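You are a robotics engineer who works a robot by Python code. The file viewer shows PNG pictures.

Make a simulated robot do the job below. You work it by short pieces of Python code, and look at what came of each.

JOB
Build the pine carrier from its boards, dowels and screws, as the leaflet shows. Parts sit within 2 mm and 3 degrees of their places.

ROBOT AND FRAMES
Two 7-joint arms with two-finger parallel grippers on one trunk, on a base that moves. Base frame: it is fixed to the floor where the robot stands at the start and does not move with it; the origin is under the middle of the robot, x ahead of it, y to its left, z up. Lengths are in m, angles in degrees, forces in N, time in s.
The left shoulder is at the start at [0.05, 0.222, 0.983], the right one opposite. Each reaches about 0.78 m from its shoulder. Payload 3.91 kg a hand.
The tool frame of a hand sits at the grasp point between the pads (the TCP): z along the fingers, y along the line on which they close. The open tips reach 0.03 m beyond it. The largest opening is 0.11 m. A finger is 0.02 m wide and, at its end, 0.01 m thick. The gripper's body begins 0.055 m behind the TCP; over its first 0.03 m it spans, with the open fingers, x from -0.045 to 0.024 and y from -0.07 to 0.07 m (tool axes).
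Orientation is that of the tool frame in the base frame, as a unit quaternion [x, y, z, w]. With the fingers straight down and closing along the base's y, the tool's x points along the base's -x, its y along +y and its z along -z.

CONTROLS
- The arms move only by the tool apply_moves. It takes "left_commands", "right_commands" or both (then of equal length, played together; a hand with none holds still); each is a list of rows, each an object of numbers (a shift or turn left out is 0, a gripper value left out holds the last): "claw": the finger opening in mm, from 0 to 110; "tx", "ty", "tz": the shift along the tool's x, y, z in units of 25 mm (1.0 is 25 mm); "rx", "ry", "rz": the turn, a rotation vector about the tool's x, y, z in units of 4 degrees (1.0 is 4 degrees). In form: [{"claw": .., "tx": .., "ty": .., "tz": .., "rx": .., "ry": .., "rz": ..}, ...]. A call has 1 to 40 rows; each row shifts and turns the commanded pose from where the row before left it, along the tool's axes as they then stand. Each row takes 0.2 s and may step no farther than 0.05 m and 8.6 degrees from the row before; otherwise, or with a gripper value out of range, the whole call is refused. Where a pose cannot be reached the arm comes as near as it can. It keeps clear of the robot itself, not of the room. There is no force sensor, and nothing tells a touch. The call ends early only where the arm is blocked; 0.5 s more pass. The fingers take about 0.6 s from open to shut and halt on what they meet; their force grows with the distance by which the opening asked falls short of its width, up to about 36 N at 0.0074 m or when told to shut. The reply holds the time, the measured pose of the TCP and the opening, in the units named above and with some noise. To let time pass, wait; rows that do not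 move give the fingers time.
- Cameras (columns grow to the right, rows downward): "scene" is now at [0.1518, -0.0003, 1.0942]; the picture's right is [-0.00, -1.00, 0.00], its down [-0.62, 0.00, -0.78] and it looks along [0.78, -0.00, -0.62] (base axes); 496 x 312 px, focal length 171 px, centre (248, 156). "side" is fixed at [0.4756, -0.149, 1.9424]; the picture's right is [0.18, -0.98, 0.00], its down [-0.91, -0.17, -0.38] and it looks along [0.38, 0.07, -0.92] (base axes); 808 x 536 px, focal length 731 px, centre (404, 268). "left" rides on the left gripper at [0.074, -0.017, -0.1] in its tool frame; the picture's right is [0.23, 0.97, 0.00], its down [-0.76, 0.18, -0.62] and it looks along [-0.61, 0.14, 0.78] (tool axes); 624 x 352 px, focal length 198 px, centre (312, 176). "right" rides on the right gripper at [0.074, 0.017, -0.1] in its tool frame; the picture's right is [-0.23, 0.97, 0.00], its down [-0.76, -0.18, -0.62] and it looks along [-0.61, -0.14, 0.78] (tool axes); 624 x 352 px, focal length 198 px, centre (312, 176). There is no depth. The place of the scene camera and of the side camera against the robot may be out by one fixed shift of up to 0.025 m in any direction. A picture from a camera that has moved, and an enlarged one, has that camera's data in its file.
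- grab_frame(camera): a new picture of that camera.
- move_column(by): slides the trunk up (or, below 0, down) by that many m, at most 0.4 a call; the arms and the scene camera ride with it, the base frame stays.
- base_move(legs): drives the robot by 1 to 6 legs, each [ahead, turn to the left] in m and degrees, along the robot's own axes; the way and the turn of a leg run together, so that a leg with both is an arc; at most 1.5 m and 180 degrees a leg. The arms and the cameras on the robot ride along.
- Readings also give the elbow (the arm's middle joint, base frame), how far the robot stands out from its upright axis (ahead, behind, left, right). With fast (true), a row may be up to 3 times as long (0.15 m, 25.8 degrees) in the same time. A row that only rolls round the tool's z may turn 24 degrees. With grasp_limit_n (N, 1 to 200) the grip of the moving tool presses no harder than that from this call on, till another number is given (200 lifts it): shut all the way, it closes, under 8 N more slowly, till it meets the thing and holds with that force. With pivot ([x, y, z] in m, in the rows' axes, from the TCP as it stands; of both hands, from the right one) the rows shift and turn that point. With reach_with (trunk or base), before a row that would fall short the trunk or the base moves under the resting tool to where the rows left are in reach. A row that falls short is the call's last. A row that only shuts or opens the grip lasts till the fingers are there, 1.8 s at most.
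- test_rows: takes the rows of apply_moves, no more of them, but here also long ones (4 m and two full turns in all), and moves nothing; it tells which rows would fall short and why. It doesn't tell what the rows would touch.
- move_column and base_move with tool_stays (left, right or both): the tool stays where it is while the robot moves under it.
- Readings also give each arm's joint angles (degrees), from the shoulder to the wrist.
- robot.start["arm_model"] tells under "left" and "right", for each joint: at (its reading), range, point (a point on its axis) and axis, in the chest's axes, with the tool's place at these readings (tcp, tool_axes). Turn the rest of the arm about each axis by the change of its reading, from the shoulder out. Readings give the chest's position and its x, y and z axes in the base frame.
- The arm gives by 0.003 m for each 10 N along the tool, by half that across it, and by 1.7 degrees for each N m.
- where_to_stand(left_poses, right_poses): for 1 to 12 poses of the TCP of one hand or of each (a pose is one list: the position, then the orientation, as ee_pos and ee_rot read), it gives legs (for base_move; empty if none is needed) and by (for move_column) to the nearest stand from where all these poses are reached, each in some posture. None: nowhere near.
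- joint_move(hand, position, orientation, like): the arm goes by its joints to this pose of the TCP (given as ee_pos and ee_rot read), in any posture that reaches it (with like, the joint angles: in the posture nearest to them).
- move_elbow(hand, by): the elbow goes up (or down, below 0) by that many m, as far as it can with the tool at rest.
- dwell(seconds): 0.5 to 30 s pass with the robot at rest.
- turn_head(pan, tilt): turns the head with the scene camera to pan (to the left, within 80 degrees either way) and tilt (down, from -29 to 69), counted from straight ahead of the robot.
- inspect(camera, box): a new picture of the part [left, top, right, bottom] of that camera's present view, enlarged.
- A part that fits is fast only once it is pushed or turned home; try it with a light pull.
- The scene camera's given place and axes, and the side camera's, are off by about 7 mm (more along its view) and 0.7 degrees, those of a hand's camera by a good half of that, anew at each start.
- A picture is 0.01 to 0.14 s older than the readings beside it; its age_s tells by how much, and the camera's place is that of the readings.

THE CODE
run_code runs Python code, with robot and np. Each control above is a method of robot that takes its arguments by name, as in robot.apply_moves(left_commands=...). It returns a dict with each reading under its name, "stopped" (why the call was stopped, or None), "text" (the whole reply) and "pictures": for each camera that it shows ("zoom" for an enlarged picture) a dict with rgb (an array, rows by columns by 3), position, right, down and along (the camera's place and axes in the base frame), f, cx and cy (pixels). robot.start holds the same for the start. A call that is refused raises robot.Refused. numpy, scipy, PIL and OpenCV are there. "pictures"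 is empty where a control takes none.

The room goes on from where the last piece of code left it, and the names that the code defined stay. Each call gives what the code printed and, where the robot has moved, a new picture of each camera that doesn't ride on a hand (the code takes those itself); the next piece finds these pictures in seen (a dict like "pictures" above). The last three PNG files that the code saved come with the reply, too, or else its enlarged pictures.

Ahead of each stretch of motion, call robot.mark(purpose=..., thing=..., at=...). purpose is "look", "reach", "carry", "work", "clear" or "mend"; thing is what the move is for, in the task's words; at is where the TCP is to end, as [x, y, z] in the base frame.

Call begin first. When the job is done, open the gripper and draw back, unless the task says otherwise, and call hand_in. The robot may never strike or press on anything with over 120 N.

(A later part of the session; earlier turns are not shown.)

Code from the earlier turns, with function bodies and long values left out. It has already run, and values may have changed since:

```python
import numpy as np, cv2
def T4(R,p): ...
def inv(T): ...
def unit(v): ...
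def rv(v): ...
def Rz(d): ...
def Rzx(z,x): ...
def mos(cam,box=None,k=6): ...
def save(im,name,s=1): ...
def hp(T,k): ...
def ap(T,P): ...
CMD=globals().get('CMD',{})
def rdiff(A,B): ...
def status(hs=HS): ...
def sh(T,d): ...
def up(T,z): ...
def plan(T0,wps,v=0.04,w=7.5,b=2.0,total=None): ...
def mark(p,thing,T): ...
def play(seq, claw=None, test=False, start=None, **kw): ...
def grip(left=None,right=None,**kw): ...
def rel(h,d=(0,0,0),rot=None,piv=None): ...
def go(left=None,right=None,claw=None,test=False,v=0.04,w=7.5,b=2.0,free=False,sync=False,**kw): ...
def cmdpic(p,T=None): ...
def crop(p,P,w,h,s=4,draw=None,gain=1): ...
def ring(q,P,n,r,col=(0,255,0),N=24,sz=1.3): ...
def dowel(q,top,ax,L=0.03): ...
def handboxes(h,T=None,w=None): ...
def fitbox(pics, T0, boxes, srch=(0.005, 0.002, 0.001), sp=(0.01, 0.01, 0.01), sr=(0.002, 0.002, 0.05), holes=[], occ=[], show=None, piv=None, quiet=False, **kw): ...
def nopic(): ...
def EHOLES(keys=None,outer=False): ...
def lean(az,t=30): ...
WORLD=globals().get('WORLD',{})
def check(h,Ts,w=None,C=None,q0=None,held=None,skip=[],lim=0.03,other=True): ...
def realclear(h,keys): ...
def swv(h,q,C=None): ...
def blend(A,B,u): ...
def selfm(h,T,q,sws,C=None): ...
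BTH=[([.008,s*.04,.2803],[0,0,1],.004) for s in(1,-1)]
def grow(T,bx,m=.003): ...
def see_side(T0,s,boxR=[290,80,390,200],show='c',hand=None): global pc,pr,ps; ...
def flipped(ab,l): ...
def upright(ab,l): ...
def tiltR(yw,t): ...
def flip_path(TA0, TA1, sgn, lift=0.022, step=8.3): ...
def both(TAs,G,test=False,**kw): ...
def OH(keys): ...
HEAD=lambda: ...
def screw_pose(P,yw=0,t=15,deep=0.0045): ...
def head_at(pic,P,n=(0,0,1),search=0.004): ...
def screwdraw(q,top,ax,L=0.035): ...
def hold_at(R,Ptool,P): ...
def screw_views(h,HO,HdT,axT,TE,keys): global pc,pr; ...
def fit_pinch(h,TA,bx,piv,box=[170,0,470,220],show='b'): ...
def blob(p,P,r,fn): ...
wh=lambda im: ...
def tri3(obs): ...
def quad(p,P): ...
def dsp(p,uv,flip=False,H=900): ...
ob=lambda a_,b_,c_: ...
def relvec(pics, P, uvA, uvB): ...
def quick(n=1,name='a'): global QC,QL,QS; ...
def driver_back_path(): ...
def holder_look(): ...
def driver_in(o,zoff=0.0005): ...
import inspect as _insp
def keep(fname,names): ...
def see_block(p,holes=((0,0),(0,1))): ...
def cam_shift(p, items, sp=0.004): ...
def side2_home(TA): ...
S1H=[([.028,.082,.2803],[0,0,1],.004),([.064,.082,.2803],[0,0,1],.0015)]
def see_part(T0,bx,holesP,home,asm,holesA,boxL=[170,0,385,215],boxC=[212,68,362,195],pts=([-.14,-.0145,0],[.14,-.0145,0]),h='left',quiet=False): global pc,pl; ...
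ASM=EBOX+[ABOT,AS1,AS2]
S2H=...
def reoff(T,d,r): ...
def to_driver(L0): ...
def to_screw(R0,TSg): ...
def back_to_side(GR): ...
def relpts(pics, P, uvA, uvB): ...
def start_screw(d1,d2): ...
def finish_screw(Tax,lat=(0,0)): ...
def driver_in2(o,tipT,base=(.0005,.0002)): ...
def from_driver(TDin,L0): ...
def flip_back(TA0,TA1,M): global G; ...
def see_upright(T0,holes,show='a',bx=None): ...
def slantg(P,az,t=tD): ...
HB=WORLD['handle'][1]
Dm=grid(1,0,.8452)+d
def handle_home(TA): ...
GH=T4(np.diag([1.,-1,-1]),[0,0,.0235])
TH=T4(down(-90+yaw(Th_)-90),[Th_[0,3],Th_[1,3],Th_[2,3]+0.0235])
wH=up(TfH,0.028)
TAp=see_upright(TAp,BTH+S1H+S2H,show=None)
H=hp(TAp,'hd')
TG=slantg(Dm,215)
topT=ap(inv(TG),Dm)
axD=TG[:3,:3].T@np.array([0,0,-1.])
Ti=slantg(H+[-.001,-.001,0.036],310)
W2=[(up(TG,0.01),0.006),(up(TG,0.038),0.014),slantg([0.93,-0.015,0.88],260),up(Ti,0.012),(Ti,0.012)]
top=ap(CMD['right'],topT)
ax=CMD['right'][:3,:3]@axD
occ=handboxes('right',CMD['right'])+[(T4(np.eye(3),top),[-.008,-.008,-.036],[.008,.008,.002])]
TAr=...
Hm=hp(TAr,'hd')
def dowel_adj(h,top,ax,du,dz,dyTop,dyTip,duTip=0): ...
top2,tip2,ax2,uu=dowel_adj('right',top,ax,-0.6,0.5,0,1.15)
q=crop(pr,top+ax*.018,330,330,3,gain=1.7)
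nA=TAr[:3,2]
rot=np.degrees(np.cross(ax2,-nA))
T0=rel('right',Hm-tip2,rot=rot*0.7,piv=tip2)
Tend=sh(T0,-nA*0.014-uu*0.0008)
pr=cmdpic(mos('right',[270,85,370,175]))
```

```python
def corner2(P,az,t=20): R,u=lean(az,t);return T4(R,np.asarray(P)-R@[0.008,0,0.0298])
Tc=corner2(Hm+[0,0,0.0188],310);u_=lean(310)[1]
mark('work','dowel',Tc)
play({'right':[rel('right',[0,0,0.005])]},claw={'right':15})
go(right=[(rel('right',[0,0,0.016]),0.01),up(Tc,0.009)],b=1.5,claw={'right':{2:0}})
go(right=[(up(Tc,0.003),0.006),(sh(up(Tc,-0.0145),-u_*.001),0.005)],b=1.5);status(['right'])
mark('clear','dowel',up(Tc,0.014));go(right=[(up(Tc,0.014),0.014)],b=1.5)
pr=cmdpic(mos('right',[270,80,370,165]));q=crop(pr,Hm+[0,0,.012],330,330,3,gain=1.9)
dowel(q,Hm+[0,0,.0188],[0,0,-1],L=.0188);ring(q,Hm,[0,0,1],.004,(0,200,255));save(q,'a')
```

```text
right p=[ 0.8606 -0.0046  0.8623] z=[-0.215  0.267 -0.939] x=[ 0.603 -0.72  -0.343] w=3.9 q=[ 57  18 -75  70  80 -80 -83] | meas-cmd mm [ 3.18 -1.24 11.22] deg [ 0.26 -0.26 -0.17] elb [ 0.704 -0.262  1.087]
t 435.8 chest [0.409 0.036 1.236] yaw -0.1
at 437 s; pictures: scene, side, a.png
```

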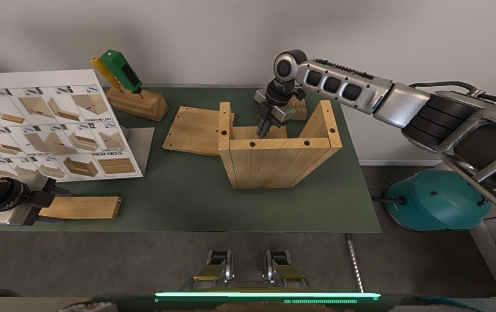

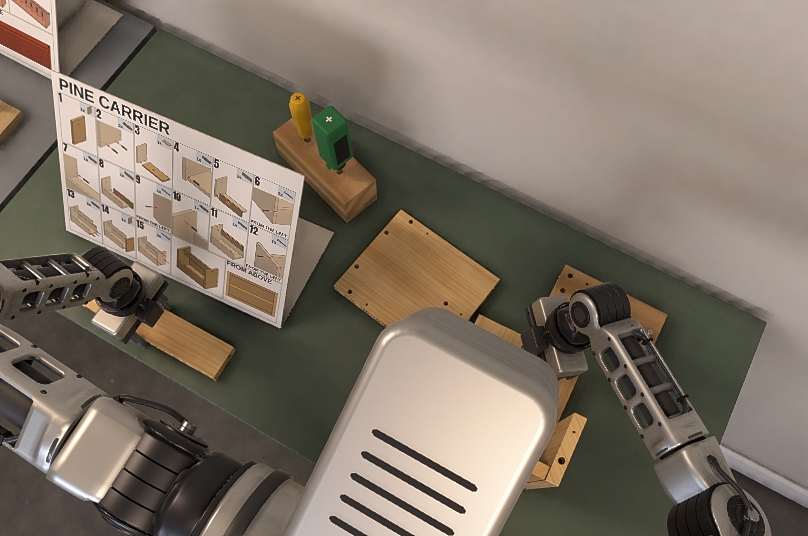

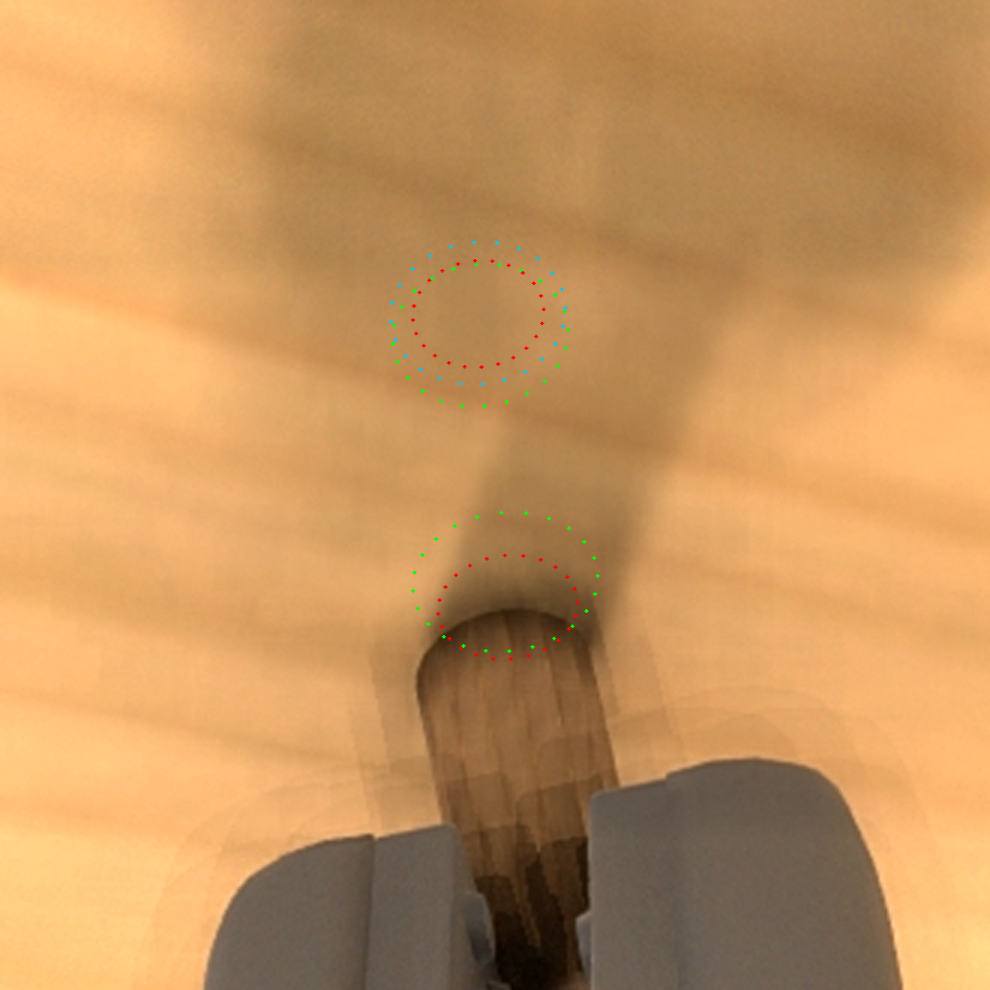

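```python
status(['right'])
pr=mos('right',[150,0,480,230],k=3);save(pr,'a',1.3)
pc=mos('scene',[205,60,355,200]);T=fitbox([pc],T4(rv([0,-6,0]),ap(TAp,[0,0,-.016])-rv([0,-6,0])@[0,0,-.016]+[.004,0,0]),ASM,holes=BTH+S1H+S2H,occ=handboxes('right'),srch=(0.012,0.005,0.002,0.001),sp=(.01,.01,.003),sr=(.01,.05,.03),show='b',piv=[0,0,-.016]);print(rdiff(T,TAp),(T[:3,3]-TAp[:3,3])*1e3)
```

```text
right p=[ 0.8578 -0.0046  0.8802] z=[-0.214  0.255 -0.943] x=[ 0.605 -0.724 -0.333] w=3.9 q=[ 59  20 -76  74  81 -81 -80] | meas-cmd mm [-0.25 -0.48  0.6 ] deg [-0.46 -0.32 -0.09] elb [ 0.706 -0.268  1.092]
t 437.0 chest [0.41  0.038 1.237] yaw -0.1
box p [ 0.6886 -0.0018  0.8156] shift mm [-4.63  0.38 -0.8 ] rot [-0.1   0.28  1.69] sd [0.09 0.1  0.09] [0.02 0.02 0.03] holes 5
    0y-z+:0.13(35) 0x-z-:0.33(57) 0x-z+:0.16(57) 0x+z+:0.01(42) 0x-y-:-0.38(140) 0x-y+:-0.09(140) 0y+z+:0.08(30) 0x+y-:0.46(22) 0x+y+:0.27(22)
[-0.0164 -5.7197  1.7377] [-2.2219  0.3604 -0.8821]
at 437 s; pictures: a.png, b.png
```

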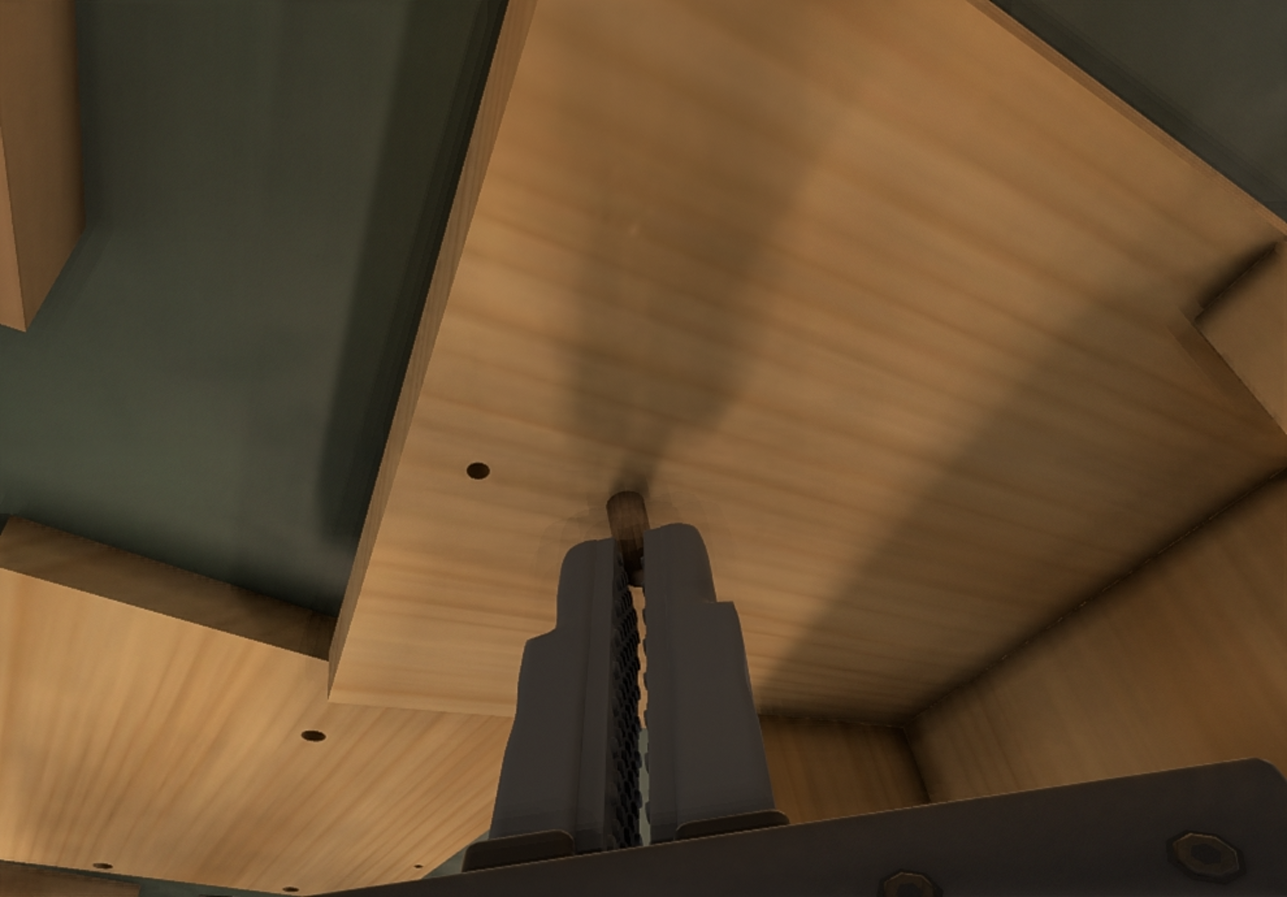

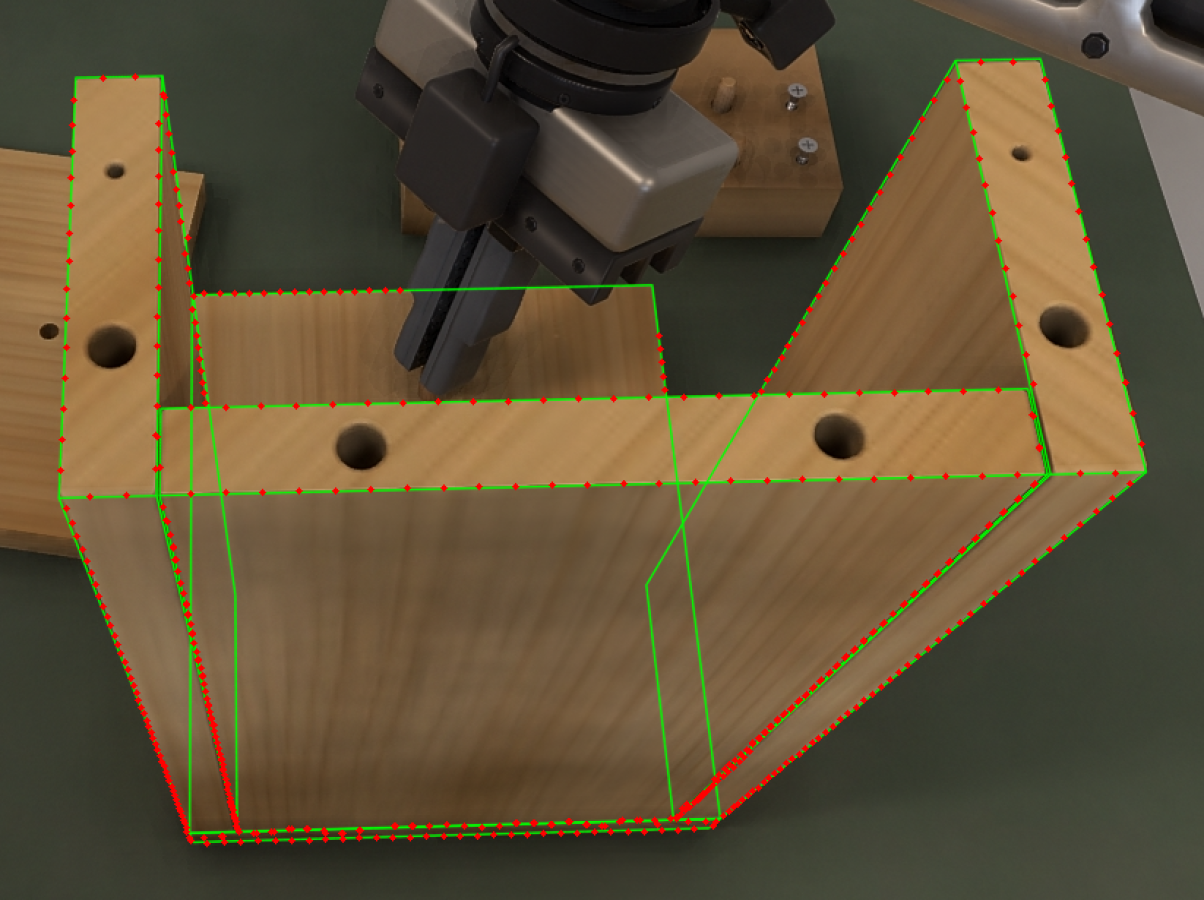

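```python
Tt=T;P0=ap(Tt,[.165,0,.0188]);Tfl=T4(Rz(0.6),[0.6902,-0.002,0.8165]);P1=ap(Tfl,[.165,0,.0188]);print((P1-P0)*1e3)
Tdn=rel('right',P1-P0+[0,0,-0.0012]);mark('mend','carrier',Tdn)
go(right=[(sh(Tdn,(P0-P1)*0.2),0.004),(Tdn,0.002)],b=1.5);status(['right'])
grip(right=16)
go(right=[(rel('right',[0,0,0.016]),0.01)],b=1.5)
TAp=see_upright(Tfl,BTH+S1H+S2H,show=None);WORLD['asm']=(TAp,ASM);print(TAp.round(4))
pr=cmdpic(mos('right',[190,0,440,200]));H=hp(TAp,'hd')
occ=handboxes('right',CMD['right'])+[(T4(np.eye(3),H),[-.006,-.006,0],[.006,.006,.024])]
TAr=fitbox([pr],TAp,ASM,holes=EHOLES(['hs']),occ=occ,srch=(0.005,0.002,0.001),sp=(.004,.004,.002),sr=(.005,.005,.01),piv=[.165,0,0]);Hm=hp(TAr,'hd')
q=crop(pr,Hm+[0,0,.012],330,330,3,gain=1.9);dowel(q,Hm+[0,0,.0188],[0,0,-1],L=.0188);ring(q,Hm,[0,0,1],.004,(0,200,255));save(q,'a')
```

```text
[  4.3621  -3.3627 -15.4655]
right p=[ 0.8634 -0.0079  0.8634] z=[-0.214  0.259 -0.942] x=[ 0.605 -0.722 -0.336] w=0.2 q=[ 58  19 -76  70  81 -80 -84] | meas-cmd mm [ 1.04 -0.4   0.53] deg [-0.21 -0.3  -0.08] elb [ 0.707 -0.262  1.087]
t 438.6 chest [0.41  0.038 1.237] yaw -0.1
box p [ 0.6896 -0.0018  0.8156] shift mm [-0.57  0.17 -0.92] rot [-0.05 -0.09  0.95] sd [0.09 0.09 0.09] [0.02 0.02 0.03] holes 5
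    0x-z-:0.36(53) 0x-z+:0.09(55) 0x-y-:-0.29(140) 0x-y+:-0.17(140) 0y-z+:0.18(30) 0y+z+:0.09(29) 0x+z+:0.10(28) 0y-z-:0.19(1) 0x+y-:0.30(14) 0x+y+:0.40(14)
[[ 0.9996 -0.027   0.      0.6896]
 [ 0.027   0.9996  0.     -0.0018]
 [ 0.      0.      1.      0.8165]
 [ 0.      0.      0.      1.    ]]
box p [ 0.6887 -0.0018  0.8168] shift mm [-0.89  0.03 -0.4 ] rot [0.13 0.25 0.01] sd [0.03 0.04 0.08] [0.08 0.04 0.03] holes 1
    0y-z-:0.01(12) 0y-z+:-0.01(7) 0y+z+:0.02(9) 0x+z-:-0.01(41) 0x+z+:0.01(27) 0x+y+:0.01(2)
at 440 s; pictures: scene, side, a.png
```

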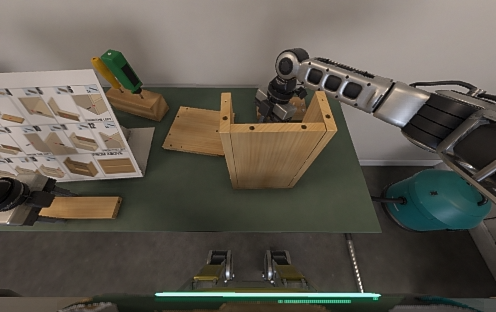

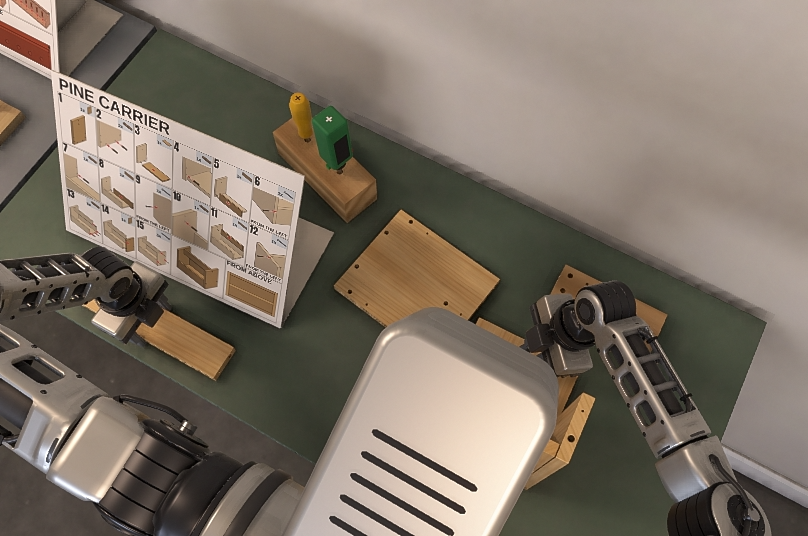

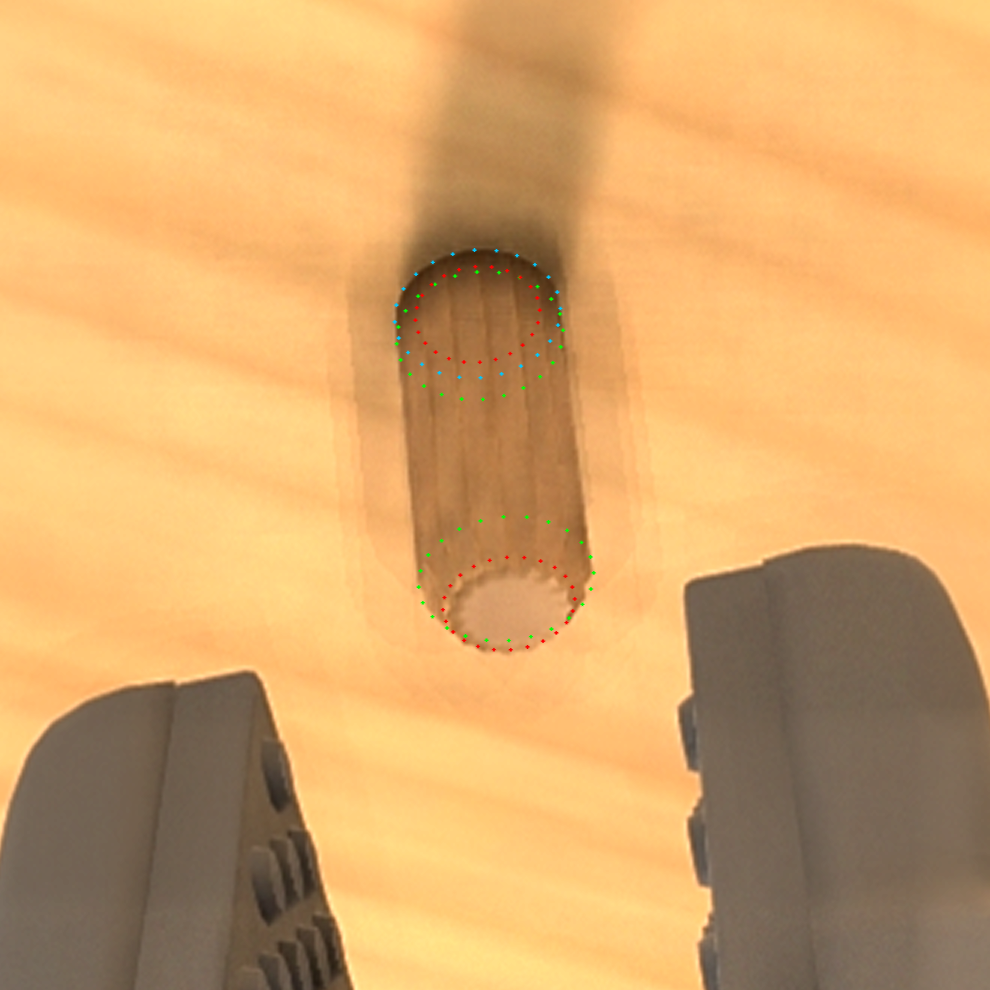

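```python
import os
np.set_printoptions(precision=4,suppress=True,linewidth=160)
for n in ['TAp','TH','GH','HB','EBOX','ABOT','AS1','AS2','AHD','EH','BTH','S1H','S2H','GSn','GS2','TIP','DRV','TDhome']:
    print(n,'=',globals().get(n))
for k,v in WORLD.items(): print(k,v)
status()
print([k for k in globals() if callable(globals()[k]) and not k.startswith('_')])
```

```text
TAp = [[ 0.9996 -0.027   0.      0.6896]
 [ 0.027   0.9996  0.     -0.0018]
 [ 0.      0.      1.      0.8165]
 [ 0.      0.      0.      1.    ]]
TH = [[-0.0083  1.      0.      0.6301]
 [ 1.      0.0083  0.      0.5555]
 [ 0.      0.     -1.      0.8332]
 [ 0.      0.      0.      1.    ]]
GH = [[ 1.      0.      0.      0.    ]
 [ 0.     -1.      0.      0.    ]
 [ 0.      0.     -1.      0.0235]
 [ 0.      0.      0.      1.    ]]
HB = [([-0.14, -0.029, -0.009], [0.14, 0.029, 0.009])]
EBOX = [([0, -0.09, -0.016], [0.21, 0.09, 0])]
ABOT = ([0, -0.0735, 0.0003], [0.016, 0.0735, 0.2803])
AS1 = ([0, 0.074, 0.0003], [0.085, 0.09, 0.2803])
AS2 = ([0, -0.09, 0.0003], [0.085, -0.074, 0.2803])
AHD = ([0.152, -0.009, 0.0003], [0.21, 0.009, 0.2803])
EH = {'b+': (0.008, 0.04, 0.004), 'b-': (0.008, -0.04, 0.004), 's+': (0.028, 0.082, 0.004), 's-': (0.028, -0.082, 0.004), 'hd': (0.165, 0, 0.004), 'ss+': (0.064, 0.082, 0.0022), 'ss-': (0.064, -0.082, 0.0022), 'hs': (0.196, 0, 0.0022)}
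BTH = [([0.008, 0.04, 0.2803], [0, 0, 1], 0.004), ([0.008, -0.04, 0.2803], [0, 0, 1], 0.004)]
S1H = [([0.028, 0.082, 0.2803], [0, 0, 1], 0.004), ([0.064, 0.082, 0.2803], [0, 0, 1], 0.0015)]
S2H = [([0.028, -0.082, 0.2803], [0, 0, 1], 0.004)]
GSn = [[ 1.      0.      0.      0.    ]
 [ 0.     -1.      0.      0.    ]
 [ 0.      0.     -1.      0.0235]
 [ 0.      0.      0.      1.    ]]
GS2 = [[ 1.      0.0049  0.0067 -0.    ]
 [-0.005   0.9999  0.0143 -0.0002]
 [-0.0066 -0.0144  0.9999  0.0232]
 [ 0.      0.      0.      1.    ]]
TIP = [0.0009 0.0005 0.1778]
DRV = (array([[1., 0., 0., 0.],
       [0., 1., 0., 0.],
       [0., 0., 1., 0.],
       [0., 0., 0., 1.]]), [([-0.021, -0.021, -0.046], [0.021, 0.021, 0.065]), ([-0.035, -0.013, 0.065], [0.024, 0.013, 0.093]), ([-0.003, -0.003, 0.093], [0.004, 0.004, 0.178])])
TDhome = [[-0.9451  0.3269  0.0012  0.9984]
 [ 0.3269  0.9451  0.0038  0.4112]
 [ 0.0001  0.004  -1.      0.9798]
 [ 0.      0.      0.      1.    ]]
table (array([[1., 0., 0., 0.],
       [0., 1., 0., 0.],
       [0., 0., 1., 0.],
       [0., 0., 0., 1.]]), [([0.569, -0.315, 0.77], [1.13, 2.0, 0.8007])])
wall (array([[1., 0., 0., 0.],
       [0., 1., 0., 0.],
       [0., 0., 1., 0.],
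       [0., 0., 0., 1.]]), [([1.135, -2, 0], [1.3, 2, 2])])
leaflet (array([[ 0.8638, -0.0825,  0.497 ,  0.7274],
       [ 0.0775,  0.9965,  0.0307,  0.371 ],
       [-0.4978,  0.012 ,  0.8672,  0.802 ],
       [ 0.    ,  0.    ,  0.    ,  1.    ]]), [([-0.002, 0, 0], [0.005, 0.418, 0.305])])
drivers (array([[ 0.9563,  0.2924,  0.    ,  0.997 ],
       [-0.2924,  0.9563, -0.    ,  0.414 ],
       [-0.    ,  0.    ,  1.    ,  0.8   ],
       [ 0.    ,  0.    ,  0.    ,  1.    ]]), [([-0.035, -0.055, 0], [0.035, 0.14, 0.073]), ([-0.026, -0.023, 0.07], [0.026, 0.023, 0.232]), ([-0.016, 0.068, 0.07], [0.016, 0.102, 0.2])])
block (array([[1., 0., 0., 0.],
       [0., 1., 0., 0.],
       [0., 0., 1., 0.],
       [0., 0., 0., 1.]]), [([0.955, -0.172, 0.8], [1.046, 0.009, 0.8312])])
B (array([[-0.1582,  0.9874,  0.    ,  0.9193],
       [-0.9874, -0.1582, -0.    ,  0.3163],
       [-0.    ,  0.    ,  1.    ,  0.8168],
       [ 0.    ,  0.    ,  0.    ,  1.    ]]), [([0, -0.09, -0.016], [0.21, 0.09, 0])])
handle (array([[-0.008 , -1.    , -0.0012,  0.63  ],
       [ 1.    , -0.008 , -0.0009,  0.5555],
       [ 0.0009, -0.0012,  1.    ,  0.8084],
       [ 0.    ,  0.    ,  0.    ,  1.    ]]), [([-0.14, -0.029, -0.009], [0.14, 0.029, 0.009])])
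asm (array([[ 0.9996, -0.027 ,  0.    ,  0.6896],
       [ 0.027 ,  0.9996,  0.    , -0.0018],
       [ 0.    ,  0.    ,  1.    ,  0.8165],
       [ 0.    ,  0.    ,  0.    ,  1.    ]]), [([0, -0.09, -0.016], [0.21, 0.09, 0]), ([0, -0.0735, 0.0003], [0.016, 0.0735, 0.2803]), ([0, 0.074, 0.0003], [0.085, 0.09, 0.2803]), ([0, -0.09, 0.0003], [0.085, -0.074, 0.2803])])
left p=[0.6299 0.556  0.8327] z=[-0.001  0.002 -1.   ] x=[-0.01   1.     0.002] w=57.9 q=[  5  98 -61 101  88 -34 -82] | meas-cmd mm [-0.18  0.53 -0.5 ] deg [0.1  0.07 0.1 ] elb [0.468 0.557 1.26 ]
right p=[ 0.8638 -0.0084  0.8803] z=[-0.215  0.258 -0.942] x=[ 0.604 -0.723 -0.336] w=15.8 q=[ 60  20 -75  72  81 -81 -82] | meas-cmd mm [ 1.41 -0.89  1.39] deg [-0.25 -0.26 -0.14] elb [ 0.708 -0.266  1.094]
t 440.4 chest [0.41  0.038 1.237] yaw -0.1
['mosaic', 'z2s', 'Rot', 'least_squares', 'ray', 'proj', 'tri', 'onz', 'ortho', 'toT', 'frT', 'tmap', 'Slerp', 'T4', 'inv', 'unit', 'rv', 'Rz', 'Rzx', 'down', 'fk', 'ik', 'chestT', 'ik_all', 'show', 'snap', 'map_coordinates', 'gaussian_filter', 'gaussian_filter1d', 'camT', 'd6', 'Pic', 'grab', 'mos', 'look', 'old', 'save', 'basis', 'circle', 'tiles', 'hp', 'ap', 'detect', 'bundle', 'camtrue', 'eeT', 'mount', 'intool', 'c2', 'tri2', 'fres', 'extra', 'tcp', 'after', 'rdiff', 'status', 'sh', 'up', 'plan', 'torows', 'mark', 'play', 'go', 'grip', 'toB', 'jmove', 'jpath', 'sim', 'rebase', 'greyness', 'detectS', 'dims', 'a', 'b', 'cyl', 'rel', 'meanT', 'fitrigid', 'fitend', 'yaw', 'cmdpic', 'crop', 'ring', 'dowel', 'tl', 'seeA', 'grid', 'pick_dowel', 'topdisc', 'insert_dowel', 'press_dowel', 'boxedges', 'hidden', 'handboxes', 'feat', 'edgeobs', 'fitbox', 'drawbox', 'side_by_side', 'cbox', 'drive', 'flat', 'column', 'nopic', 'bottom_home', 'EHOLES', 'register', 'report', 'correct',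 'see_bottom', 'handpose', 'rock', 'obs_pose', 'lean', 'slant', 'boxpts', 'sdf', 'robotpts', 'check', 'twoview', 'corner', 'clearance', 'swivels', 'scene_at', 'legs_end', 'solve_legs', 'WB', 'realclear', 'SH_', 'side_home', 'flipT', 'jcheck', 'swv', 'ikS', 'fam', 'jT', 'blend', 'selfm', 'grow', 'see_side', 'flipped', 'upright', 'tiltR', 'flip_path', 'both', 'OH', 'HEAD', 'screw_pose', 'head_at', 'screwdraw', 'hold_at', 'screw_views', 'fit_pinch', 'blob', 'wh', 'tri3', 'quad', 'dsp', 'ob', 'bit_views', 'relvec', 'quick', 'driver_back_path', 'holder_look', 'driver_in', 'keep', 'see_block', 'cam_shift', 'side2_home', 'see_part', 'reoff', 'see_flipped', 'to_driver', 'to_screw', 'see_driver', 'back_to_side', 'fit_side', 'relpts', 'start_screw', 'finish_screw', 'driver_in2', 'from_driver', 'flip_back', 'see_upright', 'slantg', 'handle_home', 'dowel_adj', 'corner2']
at 440 s; pictures: none, as the robot has not moved
```

```python
import re
src={}
for f in sorted([x for x in os.listdir('.') if x.startswith('lib') and x.endswith('.py')], key=lambda s:int(s[3:-3])):
    t=open(f).read()
    for m in re.finditer(r'^def (\w+)\(.*?(?=^\S|\Z)',t,flags=re.S|re.M):
        pass
    lines=t.split('\n');i=0
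    while i<len(lines):
        m=re.match(r'def (\w+)\(',lines[i])
        if m:
            j=i+1
            while j<len(lines) and (lines[j].startswith(' ') or lines[j]==''): j+=1
            src[m.group(1)]='\n'.join(lines[i:j]);i=j
        else: i+=1
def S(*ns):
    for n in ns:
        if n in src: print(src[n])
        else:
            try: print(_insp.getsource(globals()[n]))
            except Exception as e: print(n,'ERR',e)
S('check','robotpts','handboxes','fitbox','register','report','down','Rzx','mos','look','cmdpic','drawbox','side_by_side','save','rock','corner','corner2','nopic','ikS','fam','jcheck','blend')
```

```text
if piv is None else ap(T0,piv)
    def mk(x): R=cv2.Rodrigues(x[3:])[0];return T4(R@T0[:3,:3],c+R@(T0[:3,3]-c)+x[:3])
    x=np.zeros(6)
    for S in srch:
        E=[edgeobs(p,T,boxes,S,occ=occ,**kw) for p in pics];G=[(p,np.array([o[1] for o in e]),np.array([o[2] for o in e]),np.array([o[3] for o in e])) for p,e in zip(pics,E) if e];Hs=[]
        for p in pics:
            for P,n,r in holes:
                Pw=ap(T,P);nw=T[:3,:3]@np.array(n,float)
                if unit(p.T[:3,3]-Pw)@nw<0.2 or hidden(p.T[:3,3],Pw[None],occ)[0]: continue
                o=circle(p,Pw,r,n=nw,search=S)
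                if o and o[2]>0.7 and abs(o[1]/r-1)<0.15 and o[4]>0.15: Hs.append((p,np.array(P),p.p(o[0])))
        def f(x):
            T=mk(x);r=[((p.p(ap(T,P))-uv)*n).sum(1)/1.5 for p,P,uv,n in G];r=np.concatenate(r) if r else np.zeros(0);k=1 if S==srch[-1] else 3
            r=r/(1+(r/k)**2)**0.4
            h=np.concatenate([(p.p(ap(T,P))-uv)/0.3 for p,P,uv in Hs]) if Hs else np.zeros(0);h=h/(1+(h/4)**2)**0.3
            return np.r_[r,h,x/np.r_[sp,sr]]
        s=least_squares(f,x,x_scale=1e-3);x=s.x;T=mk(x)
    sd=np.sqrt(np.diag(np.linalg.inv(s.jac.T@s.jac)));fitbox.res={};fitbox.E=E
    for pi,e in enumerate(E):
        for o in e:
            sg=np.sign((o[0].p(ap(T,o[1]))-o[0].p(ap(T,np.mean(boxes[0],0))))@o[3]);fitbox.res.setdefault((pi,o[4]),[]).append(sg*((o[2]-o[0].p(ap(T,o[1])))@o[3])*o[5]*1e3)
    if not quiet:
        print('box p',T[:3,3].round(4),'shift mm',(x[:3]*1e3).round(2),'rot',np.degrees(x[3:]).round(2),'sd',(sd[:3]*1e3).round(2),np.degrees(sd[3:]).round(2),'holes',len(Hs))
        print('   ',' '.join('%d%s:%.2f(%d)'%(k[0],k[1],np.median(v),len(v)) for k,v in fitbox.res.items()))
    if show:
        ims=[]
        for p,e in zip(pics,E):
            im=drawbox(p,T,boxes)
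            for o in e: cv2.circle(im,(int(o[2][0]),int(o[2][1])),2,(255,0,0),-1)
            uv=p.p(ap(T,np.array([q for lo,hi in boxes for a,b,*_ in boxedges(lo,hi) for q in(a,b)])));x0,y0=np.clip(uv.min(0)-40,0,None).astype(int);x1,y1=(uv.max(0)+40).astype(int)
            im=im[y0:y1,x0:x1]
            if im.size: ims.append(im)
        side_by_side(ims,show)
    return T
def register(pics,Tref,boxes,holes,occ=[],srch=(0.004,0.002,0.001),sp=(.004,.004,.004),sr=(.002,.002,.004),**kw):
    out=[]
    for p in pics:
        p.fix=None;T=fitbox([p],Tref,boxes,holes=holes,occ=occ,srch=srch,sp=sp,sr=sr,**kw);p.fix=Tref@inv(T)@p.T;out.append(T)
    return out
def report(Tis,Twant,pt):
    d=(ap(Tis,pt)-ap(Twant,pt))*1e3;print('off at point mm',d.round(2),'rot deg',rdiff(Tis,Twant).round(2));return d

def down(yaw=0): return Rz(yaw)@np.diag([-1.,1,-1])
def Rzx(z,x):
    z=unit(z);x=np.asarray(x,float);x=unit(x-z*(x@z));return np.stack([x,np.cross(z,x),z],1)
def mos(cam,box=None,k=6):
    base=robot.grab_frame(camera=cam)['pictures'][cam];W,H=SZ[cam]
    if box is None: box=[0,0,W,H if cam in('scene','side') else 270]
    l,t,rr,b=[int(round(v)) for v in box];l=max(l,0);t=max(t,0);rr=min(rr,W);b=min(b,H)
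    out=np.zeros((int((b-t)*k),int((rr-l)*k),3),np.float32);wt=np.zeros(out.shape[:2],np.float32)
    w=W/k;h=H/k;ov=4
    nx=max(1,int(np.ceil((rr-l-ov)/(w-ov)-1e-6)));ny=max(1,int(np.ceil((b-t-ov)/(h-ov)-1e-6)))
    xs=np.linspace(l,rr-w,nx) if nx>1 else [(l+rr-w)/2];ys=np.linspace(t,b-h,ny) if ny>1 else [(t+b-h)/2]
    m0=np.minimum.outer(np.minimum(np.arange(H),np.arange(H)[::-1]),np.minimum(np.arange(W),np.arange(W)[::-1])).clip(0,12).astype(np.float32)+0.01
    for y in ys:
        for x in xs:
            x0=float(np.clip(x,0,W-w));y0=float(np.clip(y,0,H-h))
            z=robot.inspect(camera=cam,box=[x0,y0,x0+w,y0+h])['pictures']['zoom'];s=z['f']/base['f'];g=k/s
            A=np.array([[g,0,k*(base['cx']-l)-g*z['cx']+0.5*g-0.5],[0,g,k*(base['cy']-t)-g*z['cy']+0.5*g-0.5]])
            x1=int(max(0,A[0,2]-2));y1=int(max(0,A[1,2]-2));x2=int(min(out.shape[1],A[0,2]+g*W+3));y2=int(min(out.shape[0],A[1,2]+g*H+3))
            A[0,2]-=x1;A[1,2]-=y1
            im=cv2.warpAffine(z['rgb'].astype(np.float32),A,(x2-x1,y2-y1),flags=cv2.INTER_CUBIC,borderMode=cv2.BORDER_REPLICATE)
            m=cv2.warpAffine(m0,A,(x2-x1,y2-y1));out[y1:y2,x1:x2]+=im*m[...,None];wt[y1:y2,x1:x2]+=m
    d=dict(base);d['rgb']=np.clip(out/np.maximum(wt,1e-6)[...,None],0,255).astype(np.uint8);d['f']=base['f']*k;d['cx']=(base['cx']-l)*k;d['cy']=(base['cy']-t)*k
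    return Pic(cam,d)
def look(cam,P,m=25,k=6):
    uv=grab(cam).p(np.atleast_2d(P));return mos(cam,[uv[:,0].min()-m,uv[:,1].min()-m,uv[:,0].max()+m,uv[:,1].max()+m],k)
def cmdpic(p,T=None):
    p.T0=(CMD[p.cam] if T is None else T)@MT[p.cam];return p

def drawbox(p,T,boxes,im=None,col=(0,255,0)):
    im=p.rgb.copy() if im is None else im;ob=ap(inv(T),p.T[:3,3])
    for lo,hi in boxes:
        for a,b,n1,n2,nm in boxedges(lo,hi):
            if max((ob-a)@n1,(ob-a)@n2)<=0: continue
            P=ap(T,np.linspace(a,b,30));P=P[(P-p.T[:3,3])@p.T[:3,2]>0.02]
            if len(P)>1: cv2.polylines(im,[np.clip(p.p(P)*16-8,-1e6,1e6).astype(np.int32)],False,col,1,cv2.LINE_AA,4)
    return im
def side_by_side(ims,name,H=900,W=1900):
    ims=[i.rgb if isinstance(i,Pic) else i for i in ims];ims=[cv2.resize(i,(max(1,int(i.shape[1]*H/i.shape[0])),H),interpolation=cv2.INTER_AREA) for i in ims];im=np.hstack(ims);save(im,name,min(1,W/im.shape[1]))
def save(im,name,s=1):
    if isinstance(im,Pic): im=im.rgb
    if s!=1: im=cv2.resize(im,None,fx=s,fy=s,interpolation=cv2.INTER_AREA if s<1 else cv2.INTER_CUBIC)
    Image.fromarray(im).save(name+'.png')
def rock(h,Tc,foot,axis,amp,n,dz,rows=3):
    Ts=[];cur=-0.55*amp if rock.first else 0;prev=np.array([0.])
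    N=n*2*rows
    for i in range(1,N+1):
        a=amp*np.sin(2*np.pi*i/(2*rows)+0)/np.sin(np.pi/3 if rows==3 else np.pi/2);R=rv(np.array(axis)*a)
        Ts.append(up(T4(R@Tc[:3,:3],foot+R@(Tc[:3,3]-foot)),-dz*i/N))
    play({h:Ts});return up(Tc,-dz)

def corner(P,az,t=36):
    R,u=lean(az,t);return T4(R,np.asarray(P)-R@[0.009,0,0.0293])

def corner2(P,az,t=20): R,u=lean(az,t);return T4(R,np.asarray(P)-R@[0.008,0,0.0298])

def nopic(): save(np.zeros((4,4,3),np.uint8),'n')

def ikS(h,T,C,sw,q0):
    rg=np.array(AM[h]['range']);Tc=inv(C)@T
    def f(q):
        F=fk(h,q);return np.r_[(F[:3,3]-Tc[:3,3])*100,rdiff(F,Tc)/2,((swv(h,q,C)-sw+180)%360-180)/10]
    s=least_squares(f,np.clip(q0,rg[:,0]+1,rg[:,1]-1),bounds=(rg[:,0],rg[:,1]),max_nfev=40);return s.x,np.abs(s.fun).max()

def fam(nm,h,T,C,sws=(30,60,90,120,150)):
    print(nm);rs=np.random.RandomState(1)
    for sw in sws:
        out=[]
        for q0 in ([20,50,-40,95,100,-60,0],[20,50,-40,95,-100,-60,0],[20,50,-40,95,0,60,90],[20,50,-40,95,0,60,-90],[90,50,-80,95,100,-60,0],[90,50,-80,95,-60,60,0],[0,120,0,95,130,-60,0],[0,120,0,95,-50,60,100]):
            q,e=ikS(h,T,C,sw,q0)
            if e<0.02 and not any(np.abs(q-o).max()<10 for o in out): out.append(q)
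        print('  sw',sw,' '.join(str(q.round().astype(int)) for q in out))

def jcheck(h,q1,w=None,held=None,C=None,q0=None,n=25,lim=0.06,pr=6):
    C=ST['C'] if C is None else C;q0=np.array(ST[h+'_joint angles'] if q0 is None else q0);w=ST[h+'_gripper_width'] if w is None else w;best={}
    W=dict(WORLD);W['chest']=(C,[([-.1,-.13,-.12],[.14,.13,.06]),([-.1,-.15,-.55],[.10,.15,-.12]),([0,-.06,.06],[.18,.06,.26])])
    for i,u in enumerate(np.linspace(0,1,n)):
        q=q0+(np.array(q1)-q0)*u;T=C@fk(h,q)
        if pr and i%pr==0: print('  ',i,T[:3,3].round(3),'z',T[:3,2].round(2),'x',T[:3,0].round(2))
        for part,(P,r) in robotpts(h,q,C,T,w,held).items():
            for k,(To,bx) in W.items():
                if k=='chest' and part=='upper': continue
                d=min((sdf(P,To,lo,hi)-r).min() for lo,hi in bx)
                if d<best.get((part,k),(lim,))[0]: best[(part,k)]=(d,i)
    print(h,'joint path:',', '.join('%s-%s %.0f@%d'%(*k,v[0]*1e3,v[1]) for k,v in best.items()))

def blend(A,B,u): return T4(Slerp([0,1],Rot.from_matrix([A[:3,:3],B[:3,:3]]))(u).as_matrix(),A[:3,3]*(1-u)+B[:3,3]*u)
at 440 s; pictures: none, as the robot has not moved
```

```python
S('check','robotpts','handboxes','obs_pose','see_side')
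p=mos('side',None,k=2);save(p,'a',1)
p=mos('scene',None,k=3);save(p,'b',1)
p=mos('left',[0,0,624,352],k=2);save(p,'c',1)
```

```text
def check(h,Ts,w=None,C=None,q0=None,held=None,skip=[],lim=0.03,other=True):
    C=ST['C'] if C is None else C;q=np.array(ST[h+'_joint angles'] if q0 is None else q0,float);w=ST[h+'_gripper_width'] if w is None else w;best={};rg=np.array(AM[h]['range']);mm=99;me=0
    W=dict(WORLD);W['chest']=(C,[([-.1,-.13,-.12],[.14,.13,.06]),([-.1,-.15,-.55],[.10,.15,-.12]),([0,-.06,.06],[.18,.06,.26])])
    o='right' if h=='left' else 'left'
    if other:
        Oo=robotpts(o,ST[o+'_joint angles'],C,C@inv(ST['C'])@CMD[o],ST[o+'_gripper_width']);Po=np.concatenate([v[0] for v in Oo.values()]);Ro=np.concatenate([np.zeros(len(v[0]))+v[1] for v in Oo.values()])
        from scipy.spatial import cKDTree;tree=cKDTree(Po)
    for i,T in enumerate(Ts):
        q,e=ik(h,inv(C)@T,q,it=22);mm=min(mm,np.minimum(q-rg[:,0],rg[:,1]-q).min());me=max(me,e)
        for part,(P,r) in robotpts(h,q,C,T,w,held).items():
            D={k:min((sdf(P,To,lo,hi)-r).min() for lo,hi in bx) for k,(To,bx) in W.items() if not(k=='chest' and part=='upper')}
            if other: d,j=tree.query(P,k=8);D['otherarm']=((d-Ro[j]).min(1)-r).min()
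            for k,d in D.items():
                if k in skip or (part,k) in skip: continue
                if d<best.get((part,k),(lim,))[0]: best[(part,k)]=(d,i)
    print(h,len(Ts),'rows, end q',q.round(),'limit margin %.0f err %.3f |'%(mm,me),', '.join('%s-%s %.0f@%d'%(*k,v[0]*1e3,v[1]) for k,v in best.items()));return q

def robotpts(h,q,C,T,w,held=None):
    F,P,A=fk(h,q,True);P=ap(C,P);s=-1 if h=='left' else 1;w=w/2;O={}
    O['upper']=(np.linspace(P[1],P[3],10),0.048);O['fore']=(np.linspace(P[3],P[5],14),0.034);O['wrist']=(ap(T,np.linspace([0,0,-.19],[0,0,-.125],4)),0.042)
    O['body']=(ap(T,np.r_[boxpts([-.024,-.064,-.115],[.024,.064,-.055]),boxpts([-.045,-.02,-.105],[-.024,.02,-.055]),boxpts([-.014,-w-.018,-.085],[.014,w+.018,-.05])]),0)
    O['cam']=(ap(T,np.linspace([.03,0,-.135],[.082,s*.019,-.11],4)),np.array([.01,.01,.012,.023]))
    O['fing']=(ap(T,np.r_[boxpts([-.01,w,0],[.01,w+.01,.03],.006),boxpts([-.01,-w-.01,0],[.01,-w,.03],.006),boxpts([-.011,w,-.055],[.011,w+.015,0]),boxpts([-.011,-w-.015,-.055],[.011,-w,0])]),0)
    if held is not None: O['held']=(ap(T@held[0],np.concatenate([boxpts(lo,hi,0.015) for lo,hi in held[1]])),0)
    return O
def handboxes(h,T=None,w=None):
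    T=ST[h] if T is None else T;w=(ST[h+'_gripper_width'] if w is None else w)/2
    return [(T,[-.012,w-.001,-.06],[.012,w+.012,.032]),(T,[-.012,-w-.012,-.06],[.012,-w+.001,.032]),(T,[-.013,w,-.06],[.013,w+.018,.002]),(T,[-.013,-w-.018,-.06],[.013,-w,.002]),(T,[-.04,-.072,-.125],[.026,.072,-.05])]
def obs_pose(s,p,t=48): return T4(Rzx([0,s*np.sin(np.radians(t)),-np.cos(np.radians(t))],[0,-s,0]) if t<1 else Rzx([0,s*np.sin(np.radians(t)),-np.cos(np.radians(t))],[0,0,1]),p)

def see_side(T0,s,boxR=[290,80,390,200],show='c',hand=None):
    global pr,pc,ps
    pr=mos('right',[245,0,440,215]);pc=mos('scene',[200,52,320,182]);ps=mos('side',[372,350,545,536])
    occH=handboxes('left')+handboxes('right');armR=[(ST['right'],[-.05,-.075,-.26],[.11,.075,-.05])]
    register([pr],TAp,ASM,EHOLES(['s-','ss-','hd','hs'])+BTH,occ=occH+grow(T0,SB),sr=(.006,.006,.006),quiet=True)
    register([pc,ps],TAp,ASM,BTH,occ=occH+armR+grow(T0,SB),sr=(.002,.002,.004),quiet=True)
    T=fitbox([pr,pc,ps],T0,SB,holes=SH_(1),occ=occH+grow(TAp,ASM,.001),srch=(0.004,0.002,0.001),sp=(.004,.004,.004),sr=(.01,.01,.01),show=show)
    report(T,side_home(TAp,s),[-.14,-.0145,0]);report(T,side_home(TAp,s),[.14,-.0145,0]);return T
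at 440 s; pictures: a.png, b.png, c.png
```

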